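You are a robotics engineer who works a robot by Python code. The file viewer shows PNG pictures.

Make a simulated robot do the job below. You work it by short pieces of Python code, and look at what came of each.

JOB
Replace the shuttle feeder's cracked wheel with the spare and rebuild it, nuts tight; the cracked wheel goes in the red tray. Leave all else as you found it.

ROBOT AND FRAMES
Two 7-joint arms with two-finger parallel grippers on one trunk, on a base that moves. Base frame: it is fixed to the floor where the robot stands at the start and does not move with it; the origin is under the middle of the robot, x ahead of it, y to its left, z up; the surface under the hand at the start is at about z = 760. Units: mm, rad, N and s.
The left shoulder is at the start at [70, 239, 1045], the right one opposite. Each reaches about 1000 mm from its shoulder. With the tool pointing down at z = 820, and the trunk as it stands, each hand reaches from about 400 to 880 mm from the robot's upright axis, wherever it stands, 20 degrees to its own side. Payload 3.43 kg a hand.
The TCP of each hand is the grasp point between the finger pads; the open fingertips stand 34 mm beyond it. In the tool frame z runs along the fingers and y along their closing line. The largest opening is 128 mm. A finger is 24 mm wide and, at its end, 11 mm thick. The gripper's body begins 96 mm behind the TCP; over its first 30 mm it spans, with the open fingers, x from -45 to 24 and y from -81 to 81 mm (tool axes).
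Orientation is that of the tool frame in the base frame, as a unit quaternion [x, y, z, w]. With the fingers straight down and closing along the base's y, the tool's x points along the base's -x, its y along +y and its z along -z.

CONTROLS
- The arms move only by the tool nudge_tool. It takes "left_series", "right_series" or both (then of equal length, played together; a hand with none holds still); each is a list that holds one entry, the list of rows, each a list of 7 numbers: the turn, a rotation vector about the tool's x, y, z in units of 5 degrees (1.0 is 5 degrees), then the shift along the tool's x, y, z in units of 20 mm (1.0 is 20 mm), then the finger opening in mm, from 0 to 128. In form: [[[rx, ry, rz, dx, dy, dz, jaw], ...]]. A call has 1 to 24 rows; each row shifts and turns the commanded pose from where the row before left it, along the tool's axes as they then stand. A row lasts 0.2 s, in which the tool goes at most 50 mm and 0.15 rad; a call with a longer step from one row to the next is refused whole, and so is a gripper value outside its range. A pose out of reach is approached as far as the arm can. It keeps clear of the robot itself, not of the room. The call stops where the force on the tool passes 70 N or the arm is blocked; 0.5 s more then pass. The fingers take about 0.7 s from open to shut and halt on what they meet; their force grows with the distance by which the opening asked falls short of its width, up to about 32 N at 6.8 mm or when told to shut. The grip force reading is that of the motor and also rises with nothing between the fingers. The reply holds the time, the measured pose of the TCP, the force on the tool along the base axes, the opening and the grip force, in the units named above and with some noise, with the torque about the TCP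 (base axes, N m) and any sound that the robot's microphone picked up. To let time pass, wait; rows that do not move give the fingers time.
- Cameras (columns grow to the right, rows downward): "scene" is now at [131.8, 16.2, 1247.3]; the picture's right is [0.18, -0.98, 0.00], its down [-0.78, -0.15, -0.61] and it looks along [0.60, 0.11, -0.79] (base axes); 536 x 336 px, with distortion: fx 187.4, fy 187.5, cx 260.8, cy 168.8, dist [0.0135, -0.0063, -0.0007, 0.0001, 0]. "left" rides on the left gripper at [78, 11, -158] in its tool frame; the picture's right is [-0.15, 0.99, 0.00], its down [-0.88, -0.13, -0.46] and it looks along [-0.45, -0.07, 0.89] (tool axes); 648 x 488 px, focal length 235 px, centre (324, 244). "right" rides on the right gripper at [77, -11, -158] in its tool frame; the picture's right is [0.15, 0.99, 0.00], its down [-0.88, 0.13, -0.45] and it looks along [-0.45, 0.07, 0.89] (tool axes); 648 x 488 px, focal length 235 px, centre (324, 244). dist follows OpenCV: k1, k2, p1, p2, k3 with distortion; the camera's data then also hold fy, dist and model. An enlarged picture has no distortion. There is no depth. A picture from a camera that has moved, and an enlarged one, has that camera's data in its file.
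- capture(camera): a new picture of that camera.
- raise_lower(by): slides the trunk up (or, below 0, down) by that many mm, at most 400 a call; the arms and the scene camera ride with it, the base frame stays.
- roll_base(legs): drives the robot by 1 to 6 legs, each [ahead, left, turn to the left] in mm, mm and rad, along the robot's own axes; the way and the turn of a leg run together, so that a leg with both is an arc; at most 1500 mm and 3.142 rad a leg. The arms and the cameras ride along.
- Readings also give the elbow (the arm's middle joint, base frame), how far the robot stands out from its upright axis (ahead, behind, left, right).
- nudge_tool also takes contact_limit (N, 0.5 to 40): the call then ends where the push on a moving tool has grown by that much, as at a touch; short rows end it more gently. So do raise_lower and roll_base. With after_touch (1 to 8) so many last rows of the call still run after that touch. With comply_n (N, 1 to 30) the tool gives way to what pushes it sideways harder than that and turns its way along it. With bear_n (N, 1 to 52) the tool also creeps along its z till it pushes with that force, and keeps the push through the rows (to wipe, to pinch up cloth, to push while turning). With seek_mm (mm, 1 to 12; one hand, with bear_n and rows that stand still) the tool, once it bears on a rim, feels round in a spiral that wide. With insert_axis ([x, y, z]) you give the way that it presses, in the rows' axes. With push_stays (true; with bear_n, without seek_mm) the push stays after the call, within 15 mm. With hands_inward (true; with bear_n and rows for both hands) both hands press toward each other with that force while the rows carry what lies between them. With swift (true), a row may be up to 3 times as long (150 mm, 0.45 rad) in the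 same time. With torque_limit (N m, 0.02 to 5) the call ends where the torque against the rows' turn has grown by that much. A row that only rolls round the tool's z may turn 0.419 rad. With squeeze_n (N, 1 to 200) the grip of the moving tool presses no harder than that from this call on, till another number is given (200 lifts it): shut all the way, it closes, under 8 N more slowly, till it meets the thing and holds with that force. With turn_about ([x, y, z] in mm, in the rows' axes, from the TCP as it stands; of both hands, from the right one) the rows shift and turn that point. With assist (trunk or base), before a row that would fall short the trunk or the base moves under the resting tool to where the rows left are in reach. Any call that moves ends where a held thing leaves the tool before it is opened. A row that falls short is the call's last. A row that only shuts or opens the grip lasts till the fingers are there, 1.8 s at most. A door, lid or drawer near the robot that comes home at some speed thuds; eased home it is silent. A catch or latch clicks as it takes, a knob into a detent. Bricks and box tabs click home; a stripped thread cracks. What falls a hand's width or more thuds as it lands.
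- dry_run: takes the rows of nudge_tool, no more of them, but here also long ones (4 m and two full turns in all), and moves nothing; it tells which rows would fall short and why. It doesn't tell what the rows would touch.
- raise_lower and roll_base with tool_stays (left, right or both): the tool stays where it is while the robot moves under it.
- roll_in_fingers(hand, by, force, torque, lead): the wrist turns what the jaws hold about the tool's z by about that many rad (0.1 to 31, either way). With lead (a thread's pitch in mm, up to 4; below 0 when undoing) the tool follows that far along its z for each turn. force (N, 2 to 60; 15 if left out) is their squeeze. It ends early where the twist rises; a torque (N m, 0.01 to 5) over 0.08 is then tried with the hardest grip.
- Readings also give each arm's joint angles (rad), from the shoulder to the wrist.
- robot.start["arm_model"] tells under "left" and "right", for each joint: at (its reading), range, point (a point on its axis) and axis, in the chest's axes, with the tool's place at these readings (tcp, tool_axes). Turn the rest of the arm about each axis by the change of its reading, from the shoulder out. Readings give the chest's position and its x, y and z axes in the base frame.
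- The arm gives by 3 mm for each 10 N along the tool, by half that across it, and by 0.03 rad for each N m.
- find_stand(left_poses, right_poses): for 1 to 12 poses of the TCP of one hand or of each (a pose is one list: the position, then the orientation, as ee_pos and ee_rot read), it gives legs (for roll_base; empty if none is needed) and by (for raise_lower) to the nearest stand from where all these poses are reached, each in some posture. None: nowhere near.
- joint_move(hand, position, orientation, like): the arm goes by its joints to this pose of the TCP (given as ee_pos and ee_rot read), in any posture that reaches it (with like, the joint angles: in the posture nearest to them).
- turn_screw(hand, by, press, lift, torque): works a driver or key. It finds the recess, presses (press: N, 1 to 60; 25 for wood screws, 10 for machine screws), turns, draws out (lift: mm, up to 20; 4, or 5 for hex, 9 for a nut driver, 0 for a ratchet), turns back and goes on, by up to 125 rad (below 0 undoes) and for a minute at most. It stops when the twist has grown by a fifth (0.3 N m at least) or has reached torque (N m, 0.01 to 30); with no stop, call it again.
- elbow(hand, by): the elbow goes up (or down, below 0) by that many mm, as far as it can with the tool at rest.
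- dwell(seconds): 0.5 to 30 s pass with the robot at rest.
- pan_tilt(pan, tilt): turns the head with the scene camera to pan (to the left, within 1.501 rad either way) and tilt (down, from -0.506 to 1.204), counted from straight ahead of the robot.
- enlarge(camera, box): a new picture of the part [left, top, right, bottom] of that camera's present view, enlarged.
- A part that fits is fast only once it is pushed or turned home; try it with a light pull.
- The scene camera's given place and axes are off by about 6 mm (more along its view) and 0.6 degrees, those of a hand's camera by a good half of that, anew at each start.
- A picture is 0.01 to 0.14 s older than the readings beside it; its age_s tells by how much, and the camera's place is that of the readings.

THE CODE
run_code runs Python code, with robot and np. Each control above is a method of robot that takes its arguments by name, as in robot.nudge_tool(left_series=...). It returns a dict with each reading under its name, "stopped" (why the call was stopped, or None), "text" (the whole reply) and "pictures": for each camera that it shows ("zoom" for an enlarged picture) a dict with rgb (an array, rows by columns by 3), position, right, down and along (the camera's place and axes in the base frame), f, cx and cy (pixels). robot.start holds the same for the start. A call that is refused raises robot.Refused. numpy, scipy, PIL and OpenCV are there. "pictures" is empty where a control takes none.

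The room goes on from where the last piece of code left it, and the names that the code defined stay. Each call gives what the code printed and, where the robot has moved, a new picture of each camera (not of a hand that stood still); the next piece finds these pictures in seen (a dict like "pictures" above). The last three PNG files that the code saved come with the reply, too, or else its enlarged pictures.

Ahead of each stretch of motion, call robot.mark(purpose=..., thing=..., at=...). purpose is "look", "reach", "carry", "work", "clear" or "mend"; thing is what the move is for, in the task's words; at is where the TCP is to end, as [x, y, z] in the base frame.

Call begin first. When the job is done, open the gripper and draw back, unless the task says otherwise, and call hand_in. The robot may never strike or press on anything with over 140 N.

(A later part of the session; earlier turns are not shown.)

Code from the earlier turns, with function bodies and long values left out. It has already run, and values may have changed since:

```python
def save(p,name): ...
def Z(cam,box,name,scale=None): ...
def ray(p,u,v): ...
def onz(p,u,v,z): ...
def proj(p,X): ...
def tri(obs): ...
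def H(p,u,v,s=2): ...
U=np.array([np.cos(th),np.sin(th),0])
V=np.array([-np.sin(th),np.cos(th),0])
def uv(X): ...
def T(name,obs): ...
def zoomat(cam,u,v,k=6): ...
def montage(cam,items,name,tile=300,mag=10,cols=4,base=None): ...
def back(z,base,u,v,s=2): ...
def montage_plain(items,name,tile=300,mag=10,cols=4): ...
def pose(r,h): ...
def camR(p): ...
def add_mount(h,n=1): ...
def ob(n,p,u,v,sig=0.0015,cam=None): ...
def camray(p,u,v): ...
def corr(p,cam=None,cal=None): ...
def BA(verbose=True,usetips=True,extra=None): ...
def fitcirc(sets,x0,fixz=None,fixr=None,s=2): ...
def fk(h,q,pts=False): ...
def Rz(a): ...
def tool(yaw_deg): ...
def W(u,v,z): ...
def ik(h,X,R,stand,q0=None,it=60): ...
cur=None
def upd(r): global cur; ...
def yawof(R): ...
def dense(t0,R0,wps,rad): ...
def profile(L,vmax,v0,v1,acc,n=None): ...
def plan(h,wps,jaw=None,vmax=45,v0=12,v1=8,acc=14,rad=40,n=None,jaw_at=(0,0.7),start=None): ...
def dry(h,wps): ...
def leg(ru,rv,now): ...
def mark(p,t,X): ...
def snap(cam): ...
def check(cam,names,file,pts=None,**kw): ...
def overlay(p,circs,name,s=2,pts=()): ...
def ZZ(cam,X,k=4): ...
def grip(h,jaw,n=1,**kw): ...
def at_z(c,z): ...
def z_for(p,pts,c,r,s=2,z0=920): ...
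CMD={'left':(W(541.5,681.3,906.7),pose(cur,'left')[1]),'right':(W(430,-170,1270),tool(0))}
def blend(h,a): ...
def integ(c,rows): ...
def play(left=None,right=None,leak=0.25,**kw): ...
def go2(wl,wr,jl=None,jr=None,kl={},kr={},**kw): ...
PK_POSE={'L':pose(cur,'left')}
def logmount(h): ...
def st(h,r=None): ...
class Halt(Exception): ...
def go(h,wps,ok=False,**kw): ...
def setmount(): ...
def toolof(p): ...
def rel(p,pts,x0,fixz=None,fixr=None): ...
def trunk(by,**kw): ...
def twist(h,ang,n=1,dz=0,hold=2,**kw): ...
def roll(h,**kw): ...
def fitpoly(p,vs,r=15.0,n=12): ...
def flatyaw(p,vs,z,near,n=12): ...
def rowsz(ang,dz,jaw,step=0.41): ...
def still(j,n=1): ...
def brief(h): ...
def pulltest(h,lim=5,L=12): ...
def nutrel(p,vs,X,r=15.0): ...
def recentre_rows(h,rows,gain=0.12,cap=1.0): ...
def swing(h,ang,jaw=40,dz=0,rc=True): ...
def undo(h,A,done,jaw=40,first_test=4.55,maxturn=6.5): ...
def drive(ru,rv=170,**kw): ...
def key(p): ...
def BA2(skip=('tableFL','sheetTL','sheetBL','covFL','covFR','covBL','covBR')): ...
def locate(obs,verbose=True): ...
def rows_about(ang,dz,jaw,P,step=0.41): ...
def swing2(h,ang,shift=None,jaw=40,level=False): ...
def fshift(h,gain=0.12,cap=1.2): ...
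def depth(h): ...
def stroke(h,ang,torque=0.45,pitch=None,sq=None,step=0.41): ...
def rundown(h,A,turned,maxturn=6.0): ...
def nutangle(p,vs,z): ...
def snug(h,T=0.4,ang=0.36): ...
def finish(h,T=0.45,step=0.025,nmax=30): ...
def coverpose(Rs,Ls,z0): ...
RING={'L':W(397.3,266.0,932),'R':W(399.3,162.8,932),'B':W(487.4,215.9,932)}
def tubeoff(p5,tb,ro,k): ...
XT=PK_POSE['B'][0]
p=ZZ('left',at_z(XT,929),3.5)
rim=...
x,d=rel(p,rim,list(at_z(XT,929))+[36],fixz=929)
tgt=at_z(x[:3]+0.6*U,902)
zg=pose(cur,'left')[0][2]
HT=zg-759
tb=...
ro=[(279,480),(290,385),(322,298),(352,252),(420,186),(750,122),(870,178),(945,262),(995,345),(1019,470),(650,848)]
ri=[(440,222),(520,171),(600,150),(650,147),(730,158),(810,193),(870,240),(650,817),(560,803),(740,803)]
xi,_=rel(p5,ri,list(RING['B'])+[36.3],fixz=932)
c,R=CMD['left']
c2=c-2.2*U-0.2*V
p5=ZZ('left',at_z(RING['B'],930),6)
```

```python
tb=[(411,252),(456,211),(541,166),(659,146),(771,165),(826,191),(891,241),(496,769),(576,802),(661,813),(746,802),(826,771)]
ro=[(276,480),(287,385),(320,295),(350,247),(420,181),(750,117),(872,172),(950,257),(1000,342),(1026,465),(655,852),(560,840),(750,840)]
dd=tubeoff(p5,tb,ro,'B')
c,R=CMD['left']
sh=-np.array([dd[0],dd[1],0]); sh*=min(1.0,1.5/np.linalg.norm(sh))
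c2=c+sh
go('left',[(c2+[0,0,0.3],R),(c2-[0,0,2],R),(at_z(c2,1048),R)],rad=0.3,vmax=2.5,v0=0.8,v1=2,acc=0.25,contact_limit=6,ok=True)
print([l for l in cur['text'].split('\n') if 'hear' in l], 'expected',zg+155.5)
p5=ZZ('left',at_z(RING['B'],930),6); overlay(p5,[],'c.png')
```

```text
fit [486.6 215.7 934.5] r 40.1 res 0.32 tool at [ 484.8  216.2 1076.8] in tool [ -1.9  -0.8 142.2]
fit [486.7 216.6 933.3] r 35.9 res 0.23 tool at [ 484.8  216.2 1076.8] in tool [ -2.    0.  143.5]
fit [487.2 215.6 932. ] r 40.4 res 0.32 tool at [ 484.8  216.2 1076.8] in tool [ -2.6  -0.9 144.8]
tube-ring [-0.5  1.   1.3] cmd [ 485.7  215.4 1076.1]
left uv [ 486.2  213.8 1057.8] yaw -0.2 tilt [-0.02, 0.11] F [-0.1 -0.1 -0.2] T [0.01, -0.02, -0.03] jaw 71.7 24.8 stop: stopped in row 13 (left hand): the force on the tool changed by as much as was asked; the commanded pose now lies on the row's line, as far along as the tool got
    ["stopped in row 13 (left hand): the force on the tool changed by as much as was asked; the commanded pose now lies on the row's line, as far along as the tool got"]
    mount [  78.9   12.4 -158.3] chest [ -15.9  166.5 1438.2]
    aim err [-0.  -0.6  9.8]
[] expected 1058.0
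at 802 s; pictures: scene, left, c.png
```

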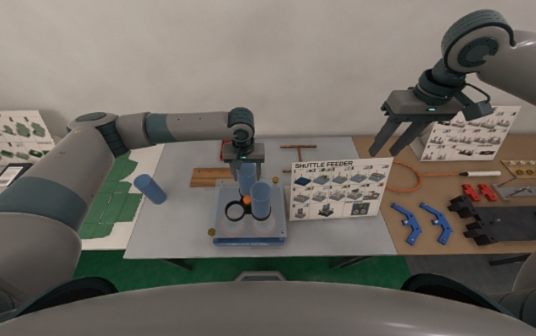

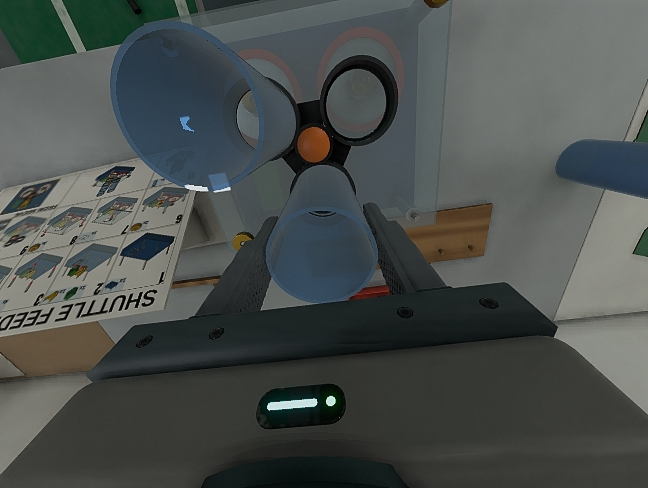

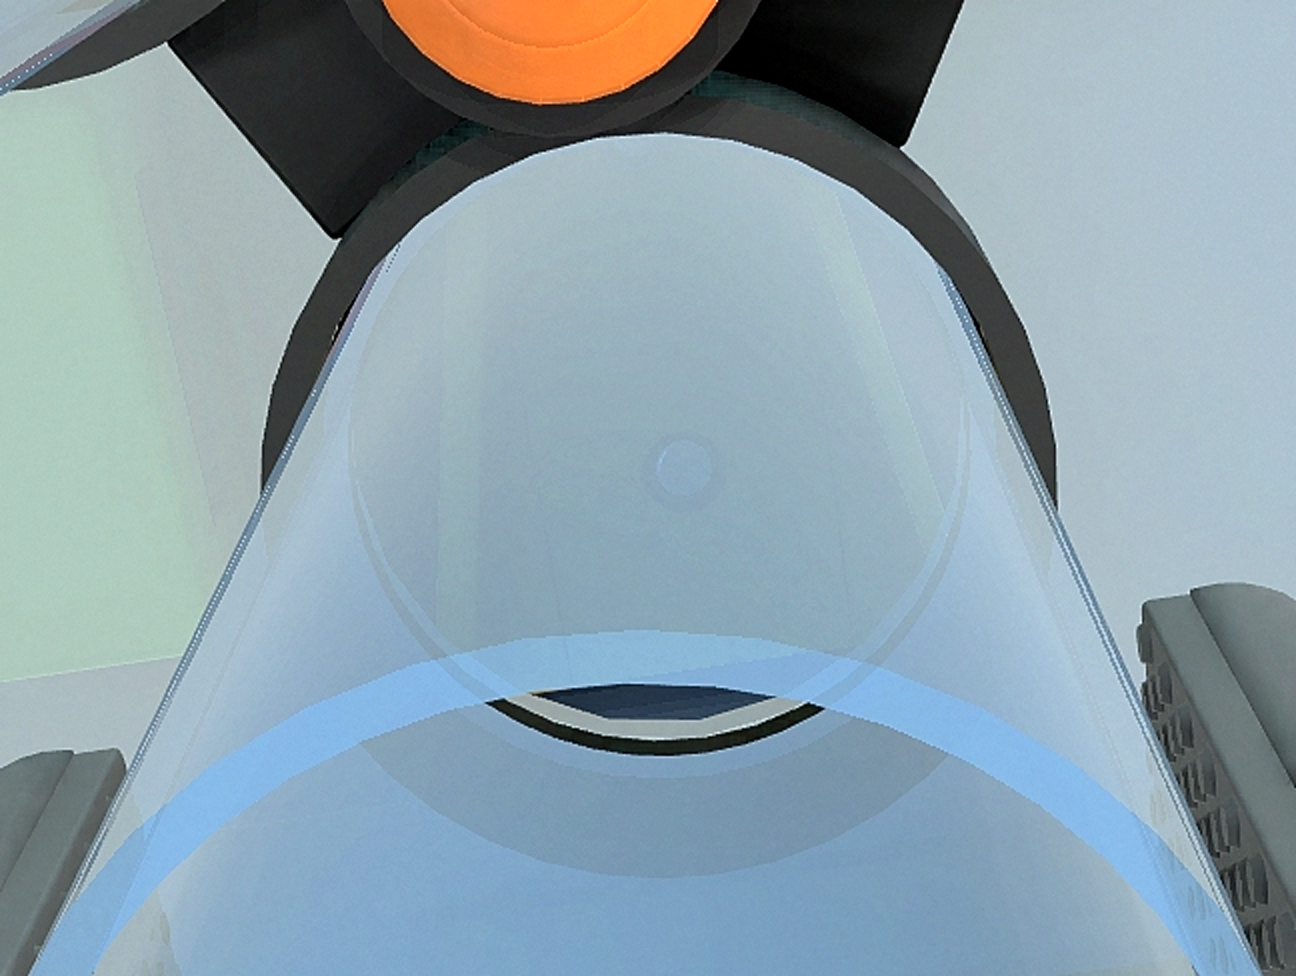

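```python
c,R=CMD['left']
mark('clear','tube',at_z(c,1130))
play(left=still(96),leak=0); brief('left')
t_,R_=pose(cur,'left'); print('cmd yaw',yawof(CMD['left'][1]),'meas',yawof(R_), uv(CMD['left'][0]-t_))
XT=PK_POSE['L'][0]
mark('reach','tube',at_z(XT,903))
go('left',[(at_z(c,1160),tool(0)),(W(511,430,1150),tool(0)),(at_z(XT,1060),tool(0)),(at_z(XT,975),tool(0))],rad=30)
p=ZZ('left',at_z(XT,929),3.5); overlay(p,[list(at_z(XT,929))+[36]],'a.png')
```

```text
t802 [ 485.7  214.3 1056.4] yaw -0 tilt [-0.0, 0.2] meanF [-0.1 -0.2 -0.4] Tz -0.03 jaw 95.9 elb 1301 j7 1.52  []
cmd yaw -0.01422022088132735 meas -0.16930330793960024 [0.6 0.1 1.4]
left uv [542.  683.7 975.5] yaw -0.2 tilt [-0.02, 0.11] F [ 0.1  0.4 -1.2] T [-0.04, 0.01, 0.03] jaw 95.9 0.0 stop: None
    mount [  80.6   10.8 -158.8] chest [ -17.1  167.9 1438.8]
    aim err [1.  2.8 0.5]
at 807 s; pictures: scene, left, a.png
```

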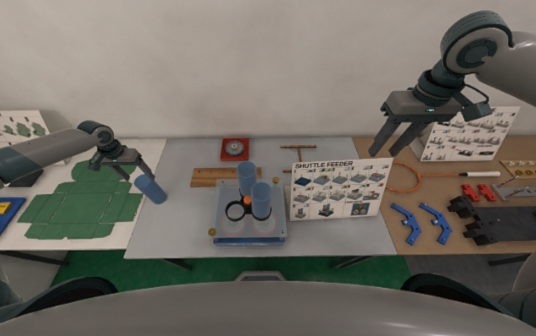

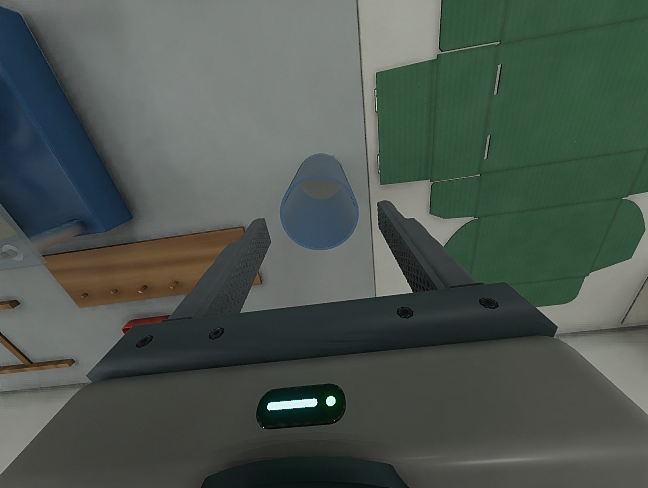

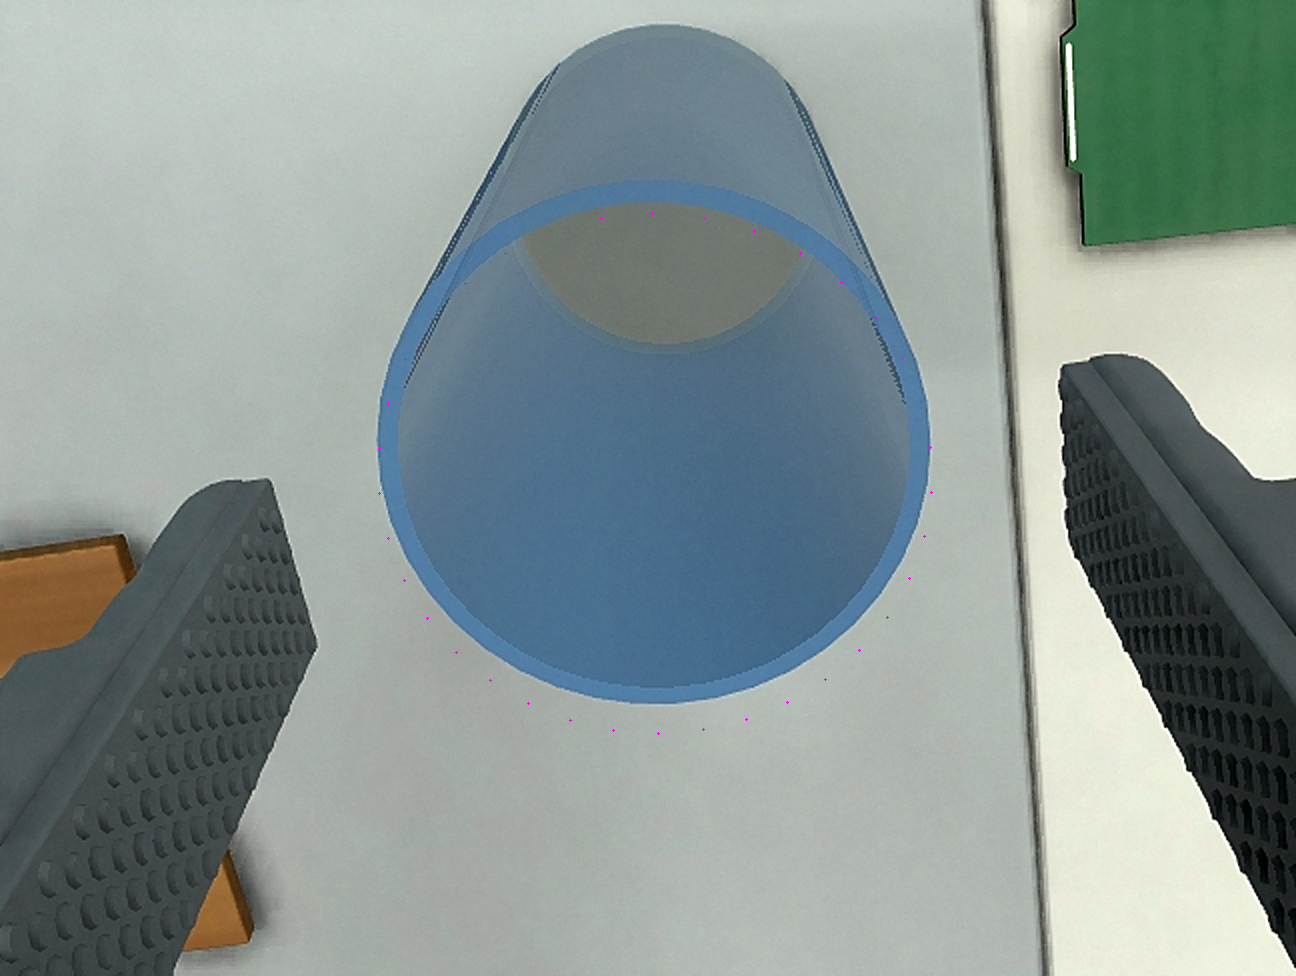

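```python
rim=[(377,440),(407,322),(492,225),(652,179),(815,223),(900,322),(930,440),(902,560),(818,658),(657,704),(495,660),(408,562)]
x,d=rel(p,rim,list(at_z(XT,929))+[36],fixz=929)
print(uv(d),uv(CMD['left'][0]))
tgt=at_z(x[:3]+1.0*U-0.4*V,902)
go('left',[(tgt+[0,0,35],tool(0)),(tgt,tool(0))],rad=3,vmax=25,v0=12,v1=6)
grip('left',0,squeeze_n=26)
zg=pose(cur,'left')[0][2]; print('grip z',zg, cur['left_ft_force'])
c,R=CMD['left']
HT=zg-759
mark('carry','tube',at_z(RING['L'],914+HT))
go('left',[(at_z(c,1150),tool(0)),(at_z(RING['L'],1150),tool(-40)),(at_z(RING['L'],938+HT),tool(-40))],rad=25,v0=8,v1=5,vmax=42)
tp,Rp=pose(cur,'left')
p5=ZZ('left',at_z(RING['L'],935),6); overlay(p5,[],'c.png')
```

```text
fit [536.7 681.4 929. ] r 35.9 res 0.49 tool at [539.4 683.4 974.7] in tool [ 2.6 -2.1 45.7]
[ -2.7  -2.  -45.7] [541.2 681.6 975.1]
left uv [537.8 680.8 903.4] yaw -0.2 tilt [-0.13, 0.09] F [0.3 0.6 0.4] T [0.06, -0.02, -0.01] jaw 95.9 0.1 stop: None
    mount [  79.3   11.1 -160.9] chest [ -16.   169.2 1437.3]
    aim err [ 0.  -0.2  1.4]
left uv [537.1 680.8 903.7] yaw -0.1 tilt [0.11, 0.02] F [-0.1  0.2  0.3] T [-0.02, 0.0, 0.02] jaw 71.5 25.8 stop: None
    mount [  80.5   13.2 -159.4] chest [ -15.9  169.2 1437.2]
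grip z 903.7 [0.0, 0.2, 0.3]
left uv [ 396.5  264.8 1084.5] yaw -39.8 tilt [0.23, -0.04] F [ 0.3  0.1 -1.8] T [0.01, -0.03, 0.0] jaw 71.5 26.2 stop: None
    mount [  78.1    9.6 -158.8] chest [ -15.7  166.2 1439.2]
    aim err [-0.8 -1.2  1.8]
at 815 s; pictures: scene, left, c.png
```

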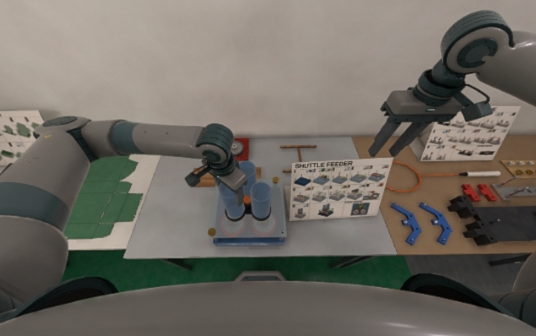

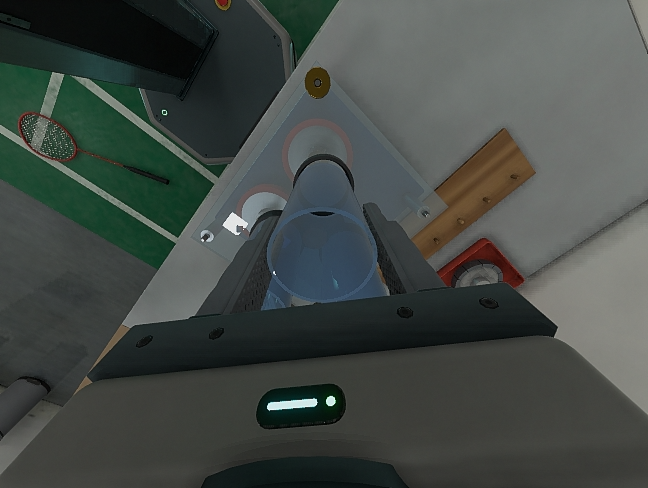

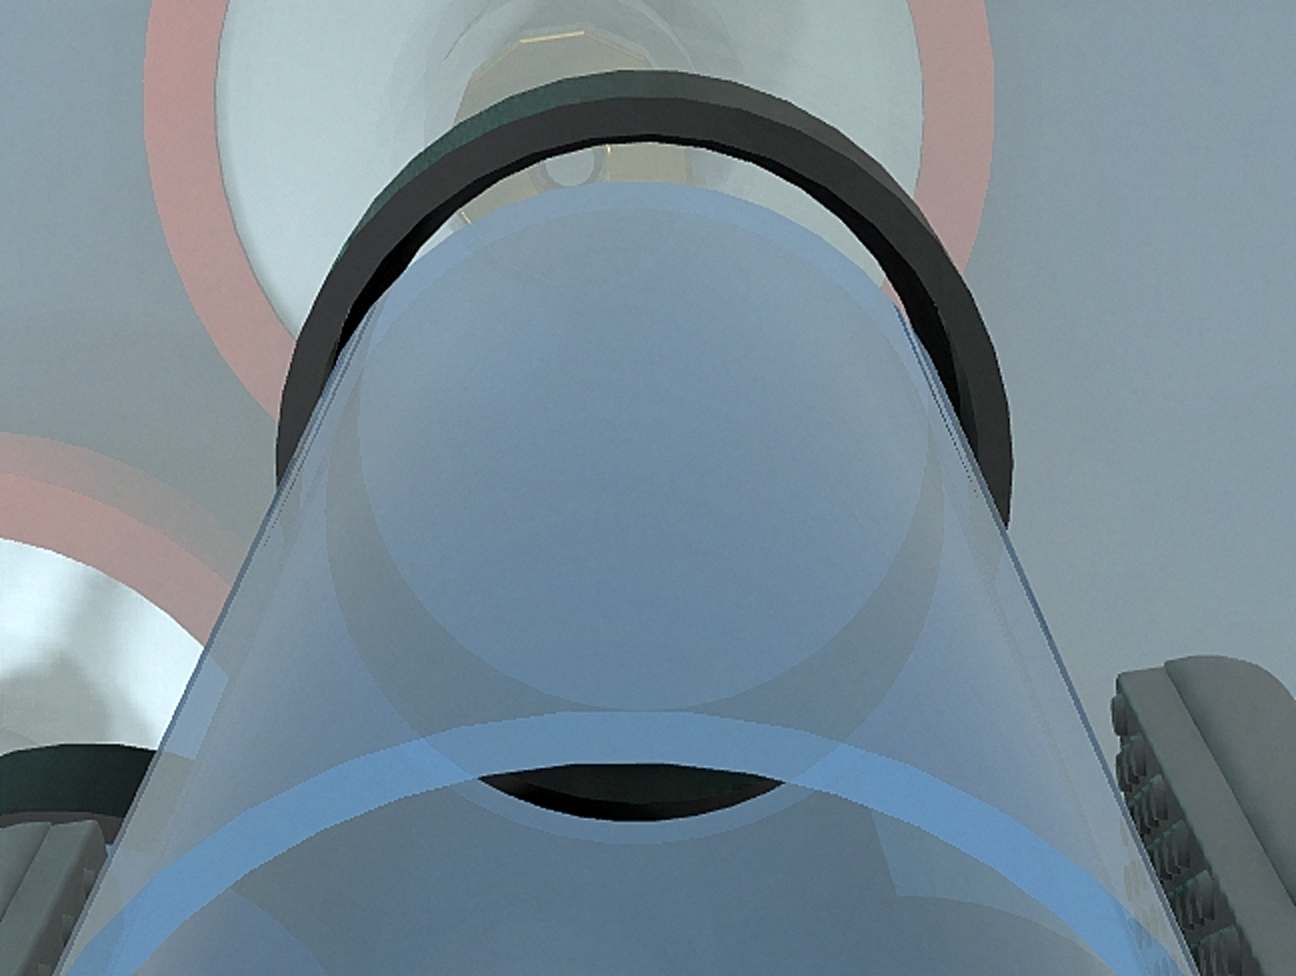

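```python
tb=[(385,290),(430,247),(510,202),(630,181),(745,201),(810,232),(885,290),(480,803),(555,833),(636,844),(715,834),(790,805)]
ro=[(276,460),(296,342),(350,245),(440,157),(540,110),(645,97),(760,116),(860,172),(935,250),(990,345),(1013,460),(1008,520)]
dd=tubeoff(p5,tb,ro,'L')
ri=[(645,135),(545,148),(450,196),(385,258),(755,153),(845,205),(915,280),(645,803),(560,791),(730,790)]
xi,_=rel(p5,ri,list(RING['L'])+[36.3],fixz=933.3)
xb,_=rel(p5,tb,list(RING['L'])+[36],fixz=toolof(p5)[0][2]-HT)
print(uv(xb[:3]-xi[:3]))
dd=0.5*(dd+xb[:3]-xi[:3])
c,R=CMD['left']
c2=c-np.array([dd[0],dd[1],0])*0.9
go('left',[(c2-[0,0,4],R)],vmax=2.5,v0=2,v1=1.5,acc=0.25,contact_limit=6,ok=True)
p5=ZZ('left',at_z(RING['L'],935),6); overlay(p5,[],'c.png')
```

```text
fit [396.3 264.7 932. ] r 40.1 res 0.47 tool at [ 395.3  263.3 1083.7] in tool [  0.7   1.3 151.7]
fit [397.4 262.  939. ] r 35.8 res 0.25 tool at [ 395.3  263.3 1083.7] in tool [ -1.9   0.  144.7]
fit [396.3 264.7 932. ] r 40.1 res 0.47 tool at [ 395.3  263.3 1083.7] in tool [  0.7   1.3 151.7]
tube-ring [ 1.1 -2.7  7. ] cmd [ 397.1  265.7 1083.2]
fit [395.9 265.  933.3] r 36.2 res 0.19 tool at [ 395.3  263.3 1083.7] in tool [  1.1   1.3 150.4]
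fit [397.4 262.  939. ] r 35.8 res 0.25 tool at [ 395.3  263.3 1083.7] in tool [ -1.9   0.  144.7]
[ 1.5 -2.9  5.7]
left uv [ 396.4  267.  1080.4] yaw -39.6 tilt [0.11, -0.02] F [ 0.3 -0.4 -0.9] T [0.01, -0.01, 0.0] jaw 71.5 25.4 stop: None
    mount [  78.4   11.4 -158.8] chest [ -15.7  166.4 1439.2]
    aim err [ 0.5 -1.2  1.2]
at 816 s; pictures: scene, left, c.png
```

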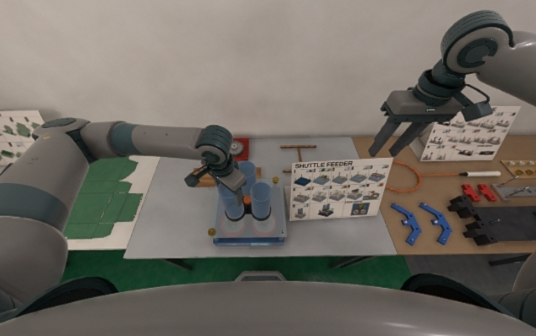

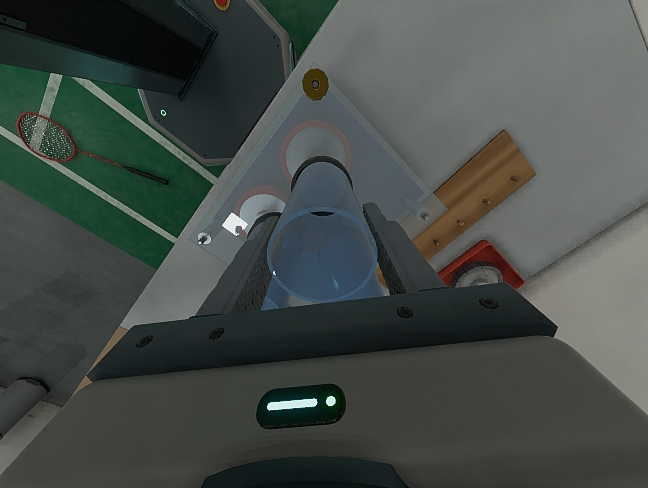

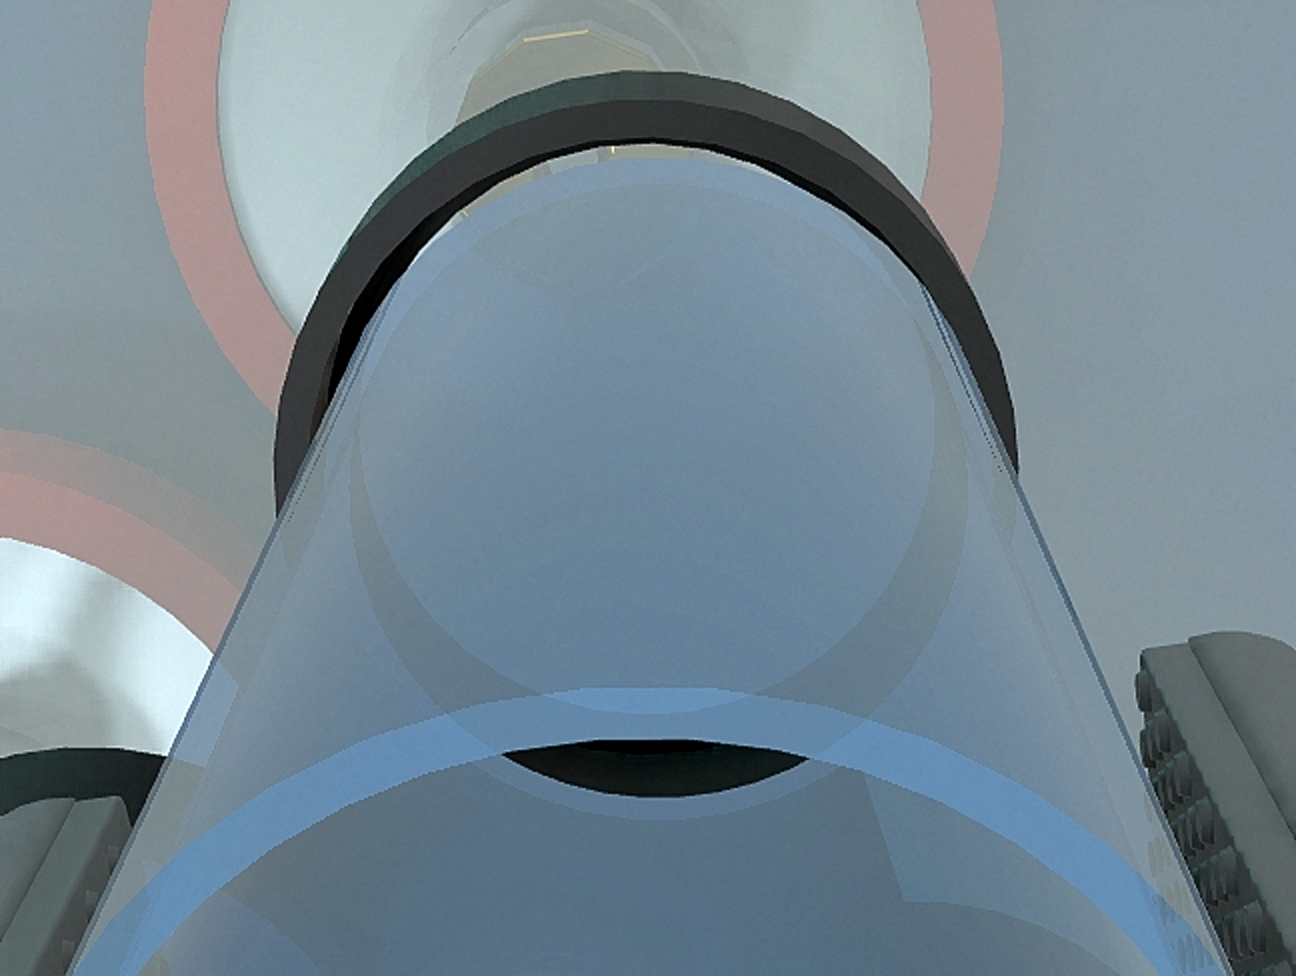

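```python
tb=[(u+24,v-24) for u,v in tb]
ro=[(274,463),(294,343),(349,246),(440,158),(541,112),(647,99),(763,118),(864,173),(940,252),(996,347),(1018,463),(277,515)]
dd=tubeoff(p5,tb,ro,'L')
c,R=CMD['left']
sh=-np.array([dd[0],dd[1],0]); sh*=min(0.9,1.5/np.linalg.norm(sh))
c2=c+sh
go('left',[(c2-[0,0,0.3],R),(c2-[0,0,2],R),(at_z(c2,1049),R)],rad=0.3,vmax=2.5,v0=0.8,v1=2,acc=0.25,contact_limit=6,ok=True)
print([l for l in cur['text'].split('\n') if 'hear' in l], 'expected',zg+155.5)
p5=ZZ('left',at_z(RING['L'],930),6); overlay(p5,[],'c.png')
```

```text
fit [396.3 265.5 932.1] r 40.1 res 0.38 tool at [ 396.1  267.1 1079.7] in tool [ -0.9  -1.3 147.6]
fit [398.  265.9 935. ] r 35.8 res 0.24 tool at [ 396.1  267.1 1079.7] in tool [ -1.9   0.  144.7]
fit [396.3 265.5 932. ] r 40.1 res 0.38 tool at [ 396.1  267.1 1079.7] in tool [ -0.9  -1.3 147.7]
tube-ring [1.6 0.4 3. ] cmd [ 396.   267.9 1079.5]
left uv [ 396.   267.5 1077.8] yaw -39.6 tilt [0.13, 0.1] F [-0.1  0.2 -2.4] T [-0.03, 0.04, 0.03] jaw 71.5 25.8 stop: stopped in row 6 (left hand): the force on the tool changed by as much as was asked; the commanded pose now lies on the row's line, as far along as the tool got
    ["stopped in row 6 (left hand): the force on the tool changed by as much as was asked; the commanded pose now lies on the row's line, as far along as the tool got"]
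    mount [  77.3   11.9 -159.4] chest [ -15.7  166.3 1439. ]
    aim err [ 1.4 -0.1 28.8]
[] expected 1059.2
at 818 s; pictures: scene, c.png
```

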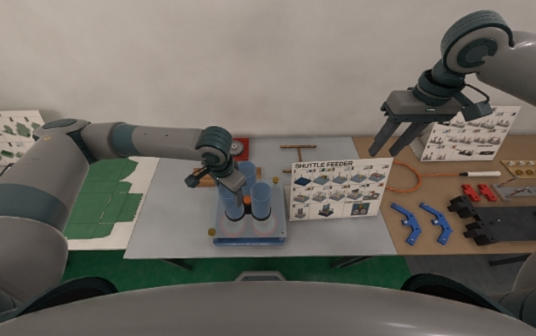

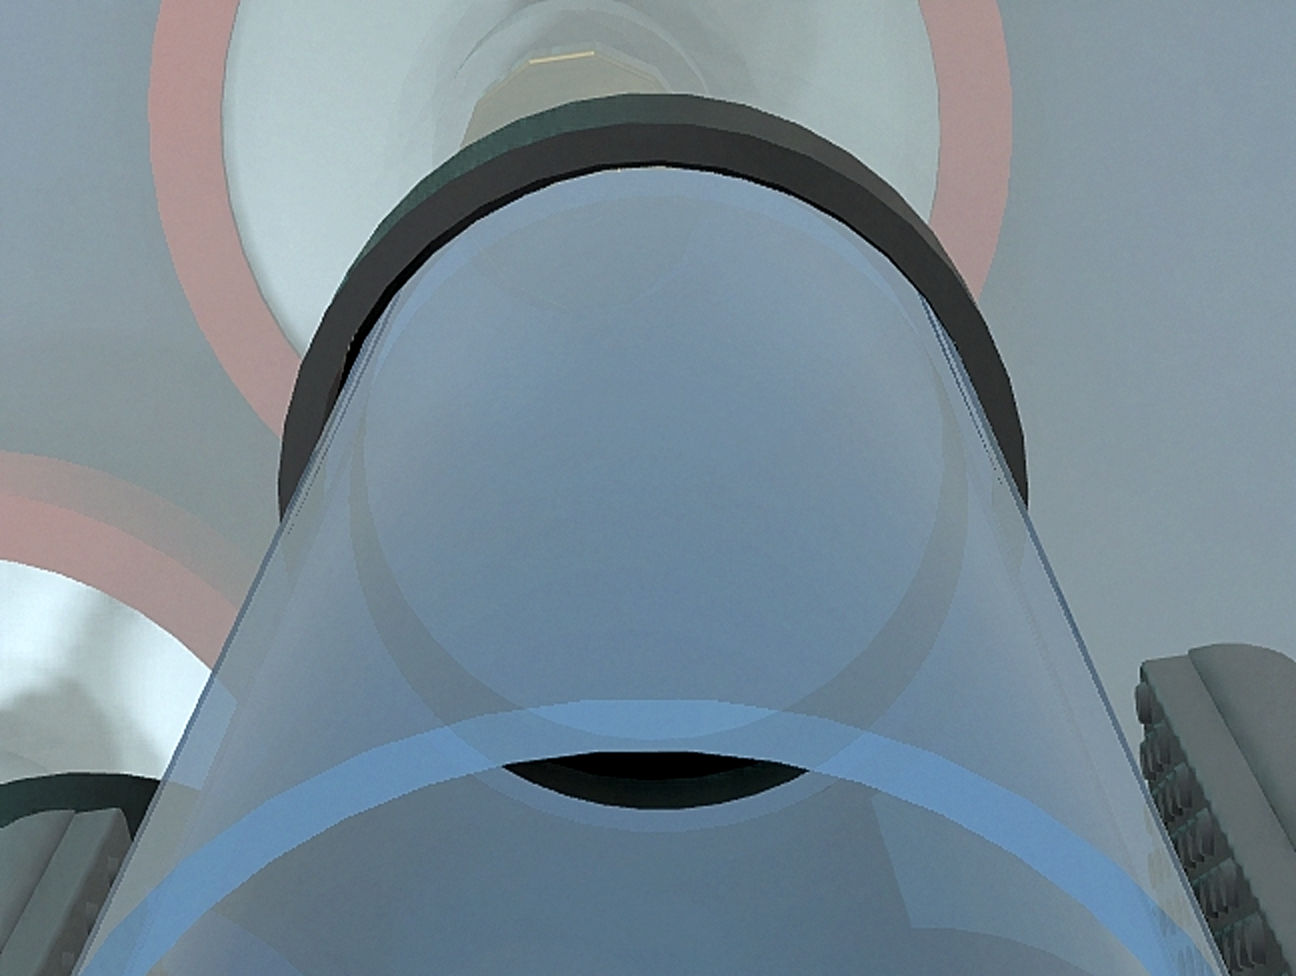

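```python
tb=[(u,v+12) for u,v in tb]
ro=[(278,487),(298,367),(353,270),(445,182),(546,136),(652,123),(769,142),(871,197),(947,276),(1004,371),(1027,487),(281,520)]
dd=tubeoff(p5,tb,ro,'L')
c,R=CMD['left']
sh=-np.array([dd[0],dd[1],0]); sh*=1.1/np.linalg.norm(sh)
c2=c+sh
go('left',[(c2+[0,0,0.3],R),(c2-[0,0,2],R),(at_z(c2,1049),R)],rad=0.3,vmax=2.5,v0=0.8,v1=2,acc=0.25,contact_limit=6,ok=True)
print([l for l in cur['text'].split('\n') if 'hear' in l], 'expected',zg+155.5)
p5=ZZ('left',at_z(RING['L'],930),6); overlay(p5,[],'c.png')
```

```text
fit [398.1 265.1 932.3] r 40.1 res 0.45 tool at [ 396.7  266.9 1077.8] in tool [ -1.8  -0.7 145.5]
fit [398.7 265.7 933.1] r 35.8 res 0.24 tool at [ 396.7  266.9 1077.8] in tool [ -1.9   0.  144.7]
fit [398.2 265.1 932. ] r 40.1 res 0.45 tool at [ 396.7  266.9 1077.8] in tool [ -1.9  -0.8 145.8]
tube-ring [0.5 0.6 1.1] cmd [ 394.6  267.6 1077.8]
left uv [ 396.   266.7 1077.6] yaw -39.7 tilt [0.13, 0.1] F [-0.4  0.3 -0.8] T [0.03, 0.01, -0.01] jaw 71.5 25.9 stop: stopped in row 6 (left hand): the force on the tool changed by as much as was asked; the commanded pose now lies on the row's line, as far along as the tool got
    ["stopped in row 6 (left hand): the force on the tool changed by as much as was asked; the commanded pose now lies on the row's line, as far along as the tool got"]
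    mount [  79.2   10.4 -159.3] chest [ -16.   166.3 1439. ]
    aim err [ 2.1 -0.1 28.6]
[] expected 1059.2
at 819 s; pictures: scene, c.png
```

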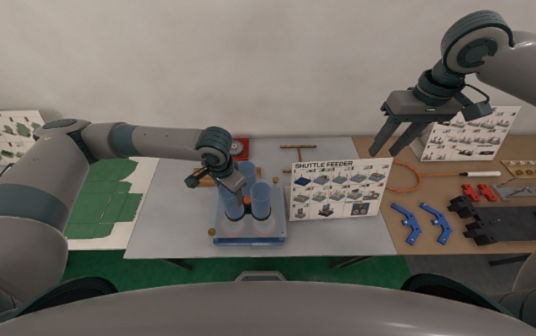

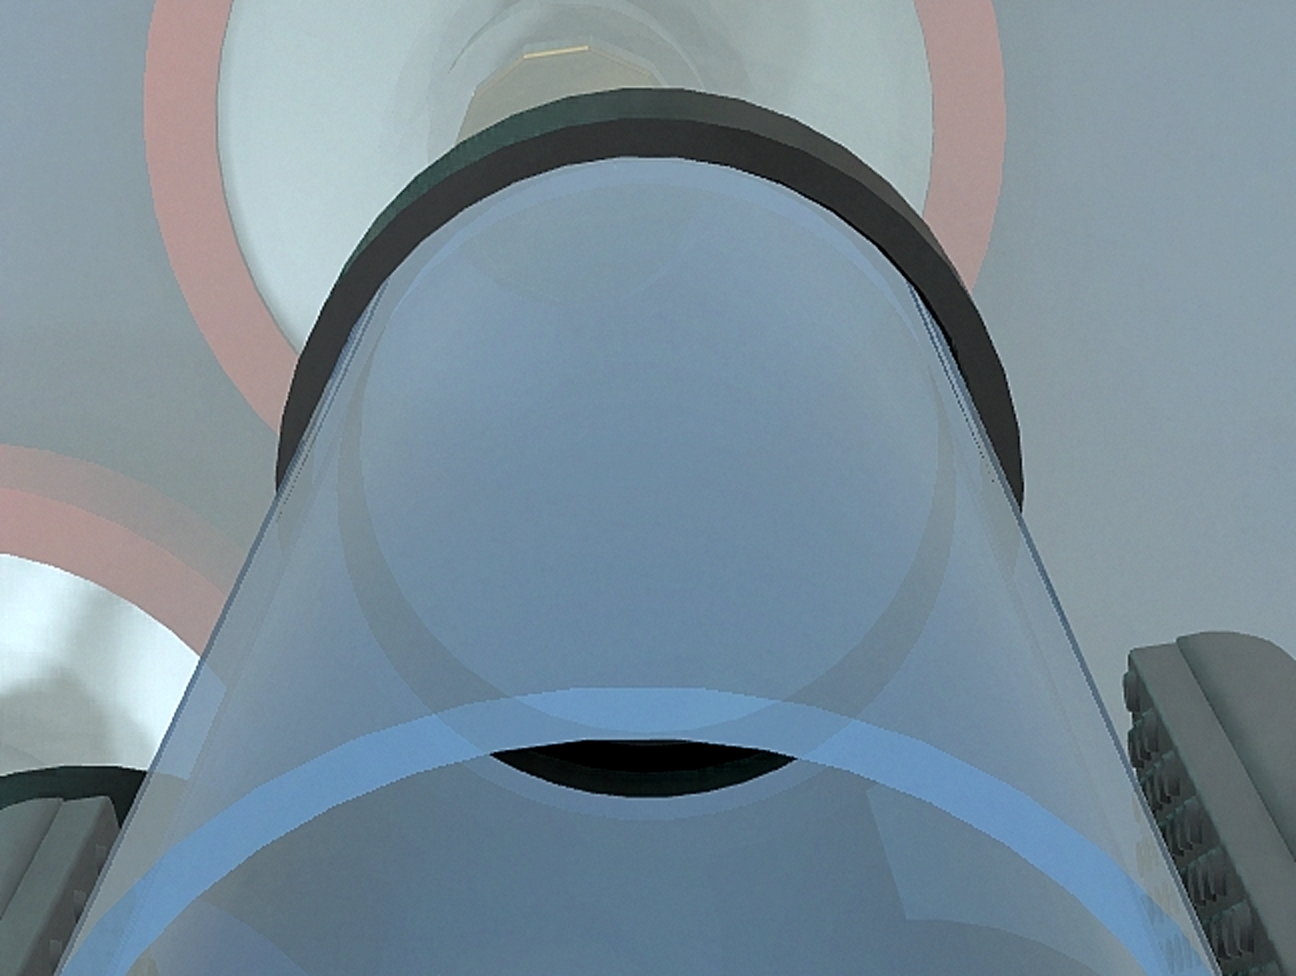

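```python
tb=[(u-12,v-12) for u,v in tb]
ro=[(276,481),(295,361),(350,264),(442,177),(543,131),(649,118),(766,137),(868,192),(944,271),(1000,366),(1023,481),(1023,510)]
dd=tubeoff(p5,tb,ro,'L')
print(pose(cur,'left')[1].T@dd)
p8=ZZ('left',at_z(RING['L'],932)+pose(cur,'left')[1]@np.array([30,0,0]),8); overlay(p8,[],'a.png')
xb,_=rel(p5,tb,list(RING['L'])+[36],fixz=933)
xr,_=rel(p5,ro,list(RING['L'])+[40],fixz=933)
print(uv(xb[:3]-xr[:3]),pose(cur,'left')[1].T@(xb[:3]-xr[:3]))
overlay(p5,[list(xb),list(xr[:3])+[36.3]],'c.png')
```

```text
fit [397.6 264.5 933.3] r 40.1 res 0.46 tool at [ 394.8  266.1 1077.7] in tool [ -2.5   0.1 144.4]
fit [397.1 264.8 933. ] r 35.8 res 0.25 tool at [ 394.8  266.1 1077.7] in tool [ -1.9   0.  144.7]
fit [397.8 264.3 932. ] r 40.3 res 0.46 tool at [ 394.8  266.1 1077.7] in tool [ -2.9   0.  145.7]
tube-ring [-0.7  0.6  1. ] cmd [ 394.6  267.6 1077.8]
[ 0.9  0.  -1. ]
fit [397.1 264.9 933. ] r 35.8 res 0.25 tool at [ 394.8  266.1 1077.7] in tool [ -1.9   0.  144.7]
fit [397.6 264.5 933. ] r 40.1 res 0.46 tool at [ 394.8  266.1 1077.7] in tool [ -2.6   0.1 144.7]
[-0.5  0.4  0. ] [ 0.7 -0.  -0. ]
at 819 s; pictures: a.png, c.png
```

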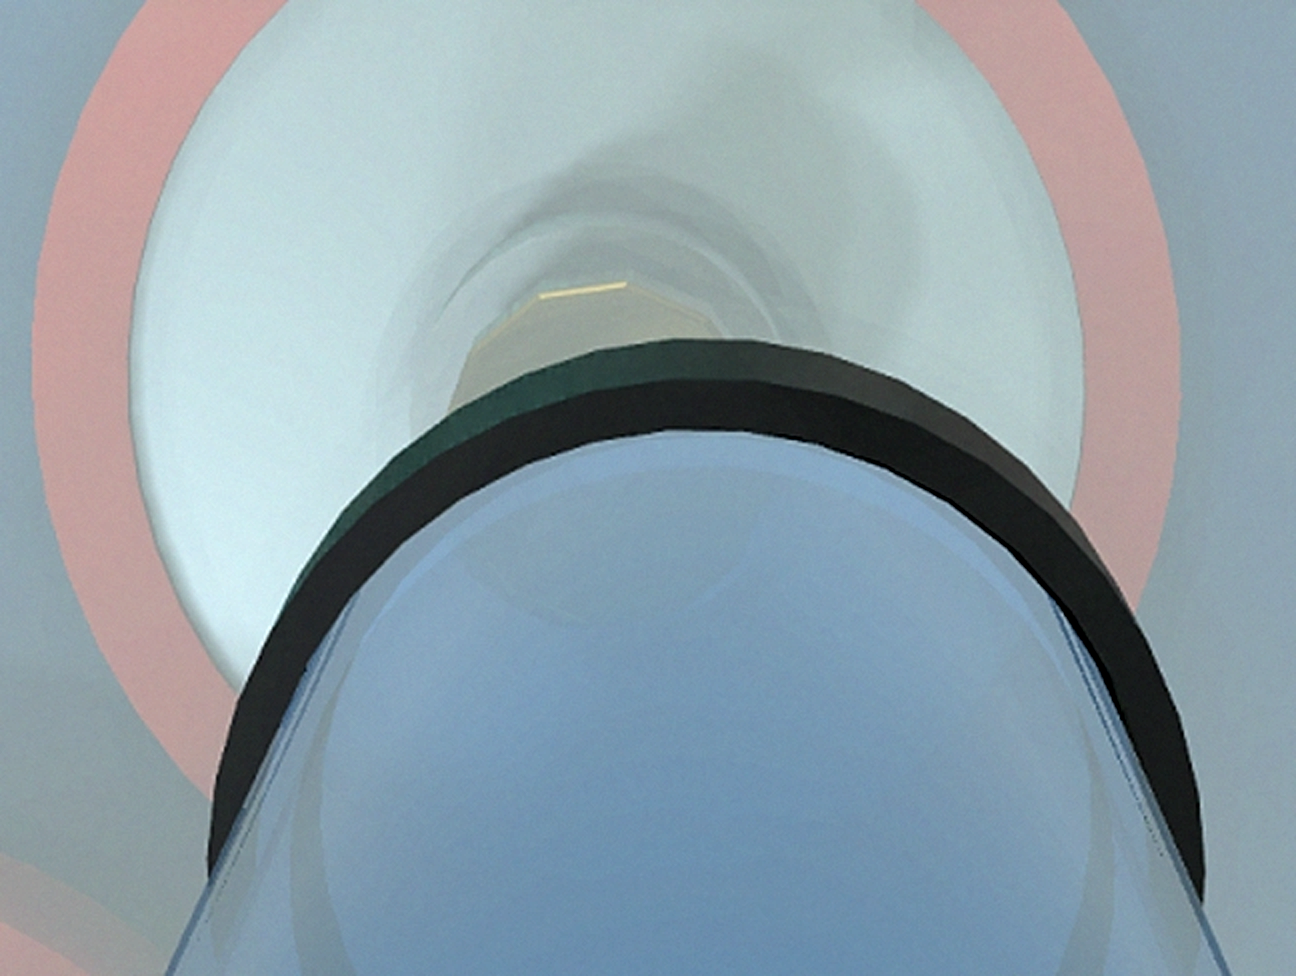

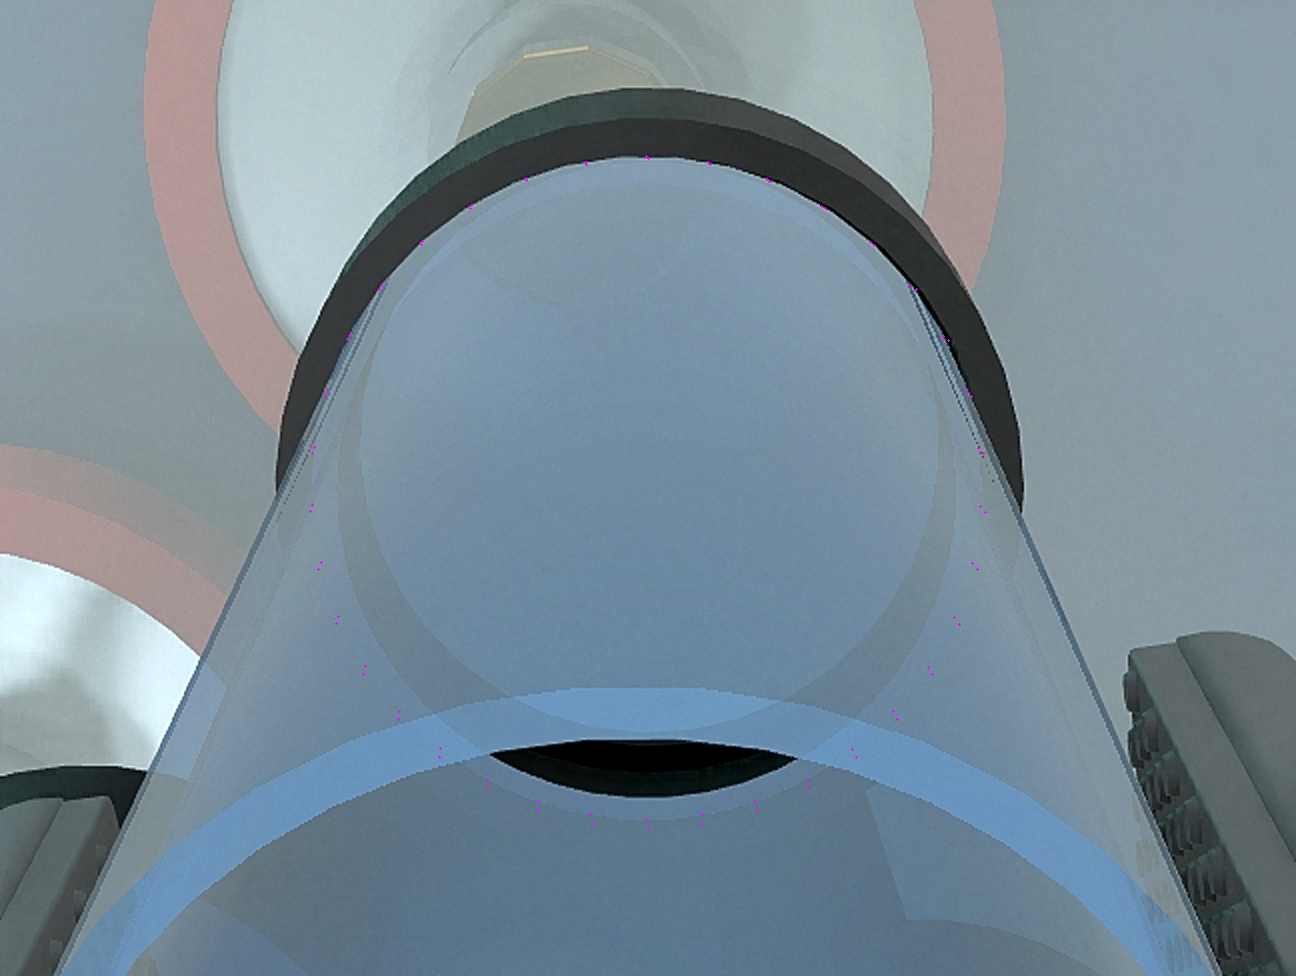

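```python
c,R=CMD['left']
sh=R@np.array([-0.7,0.3,0]); sh[2]=0
c2=c+sh
go('left',[(c2,R),(c2-[0,0,2],R),(at_z(c2,1049),R)],rad=0.2,vmax=2.5,v0=0.5,v1=2,acc=0.25,contact_limit=6,ok=True)
print([l for l in cur['text'].split('\n') if 'hear' in l], 'expected',zg+155.5)
p5=ZZ('left',at_z(RING['L'],930),6); overlay(p5,[],'c.png')
```

```text
left uv [ 393.7  265.9 1060. ] yaw -39.7 tilt [0.13, 0.1] F [ 0.4 -0.7 -0.3] T [0.0, 0.01, 0.01] jaw 71.5 26.6 stop: stopped in row 14 (left hand): the force on the tool changed by as much as was asked; the commanded pose now lies on the row's line, as far along as the tool got
    ["stopped in row 14 (left hand): the force on the tool changed by as much as was asked; the commanded pose now lies on the row's line, as far along as the tool got"]
    mount [  77.9   12.1 -159.4] chest [ -15.9  166.1 1439. ]
    aim err [-1.6 -1.5 11. ]
[] expected 1059.2
at 823 s; pictures: scene, left, c.png
```

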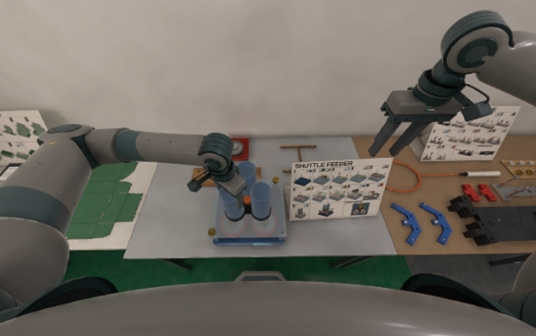

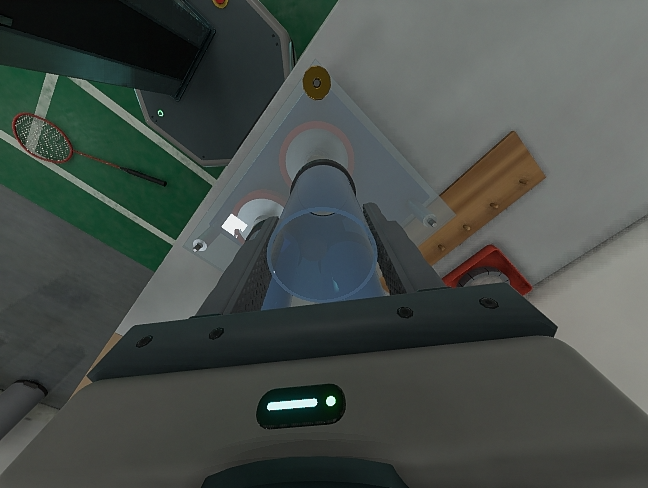

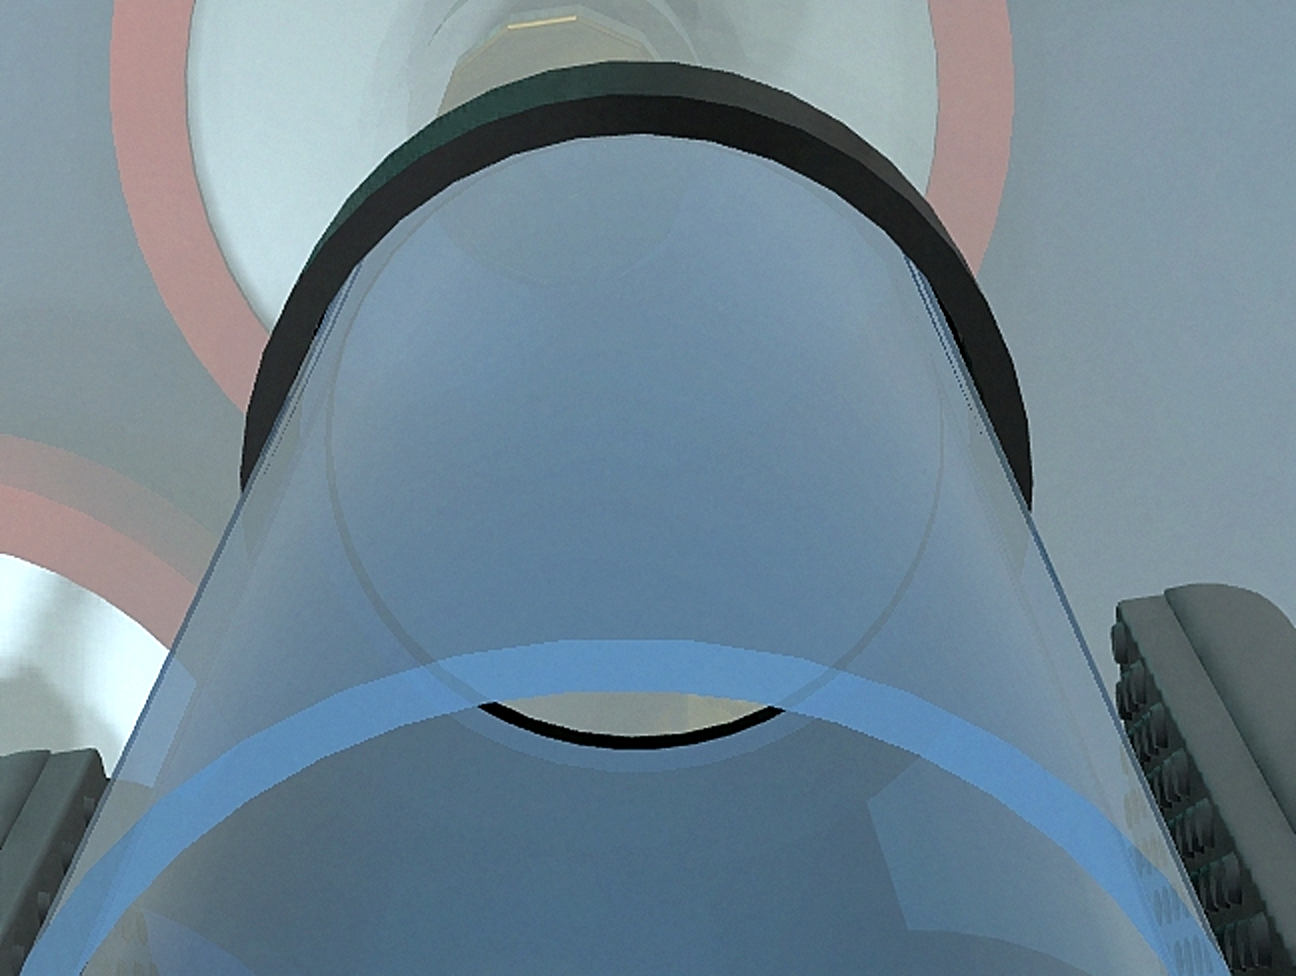

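```python
c,R=CMD['left']
END=W(430,560,1220)
mark('clear','tube',END)
play(left=still(96),leak=0); brief('left')
go('left',[(at_z(c,1175),R),(END,tool(0))],rad=35)
p=ZZ('scene',W(430,215,930),5); overlay(p,[],'a.png')
p2=ZZ('right',W(430,215,950),3); overlay(p2,[],'b.png')
p3=ZZ('left',W(430,215,950),2); overlay(p3,[],'c.png')
```

```text
t823 [ 393.8  265.9 1059.8] yaw -40 tilt [0.2, 0.1] meanF [ 0.   0.  -0.3] Tz -0.01 jaw 95.9 elb 1287 j7 1.007  []
left uv [ 430.   560.  1219.7] yaw 0.2 tilt [0.11, 0.02] F [ 0.1 -0.6 -0.7] T [0.0, 0.01, -0.01] jaw 95.9 0.1 stop: None
    mount [  78.2   11.5 -159.3] chest [ -16.   169.7 1437.3]
    aim err [ 0.   0.  -0.3]
at 827 s; pictures: scene, left, a.png, b.png, c.png
```

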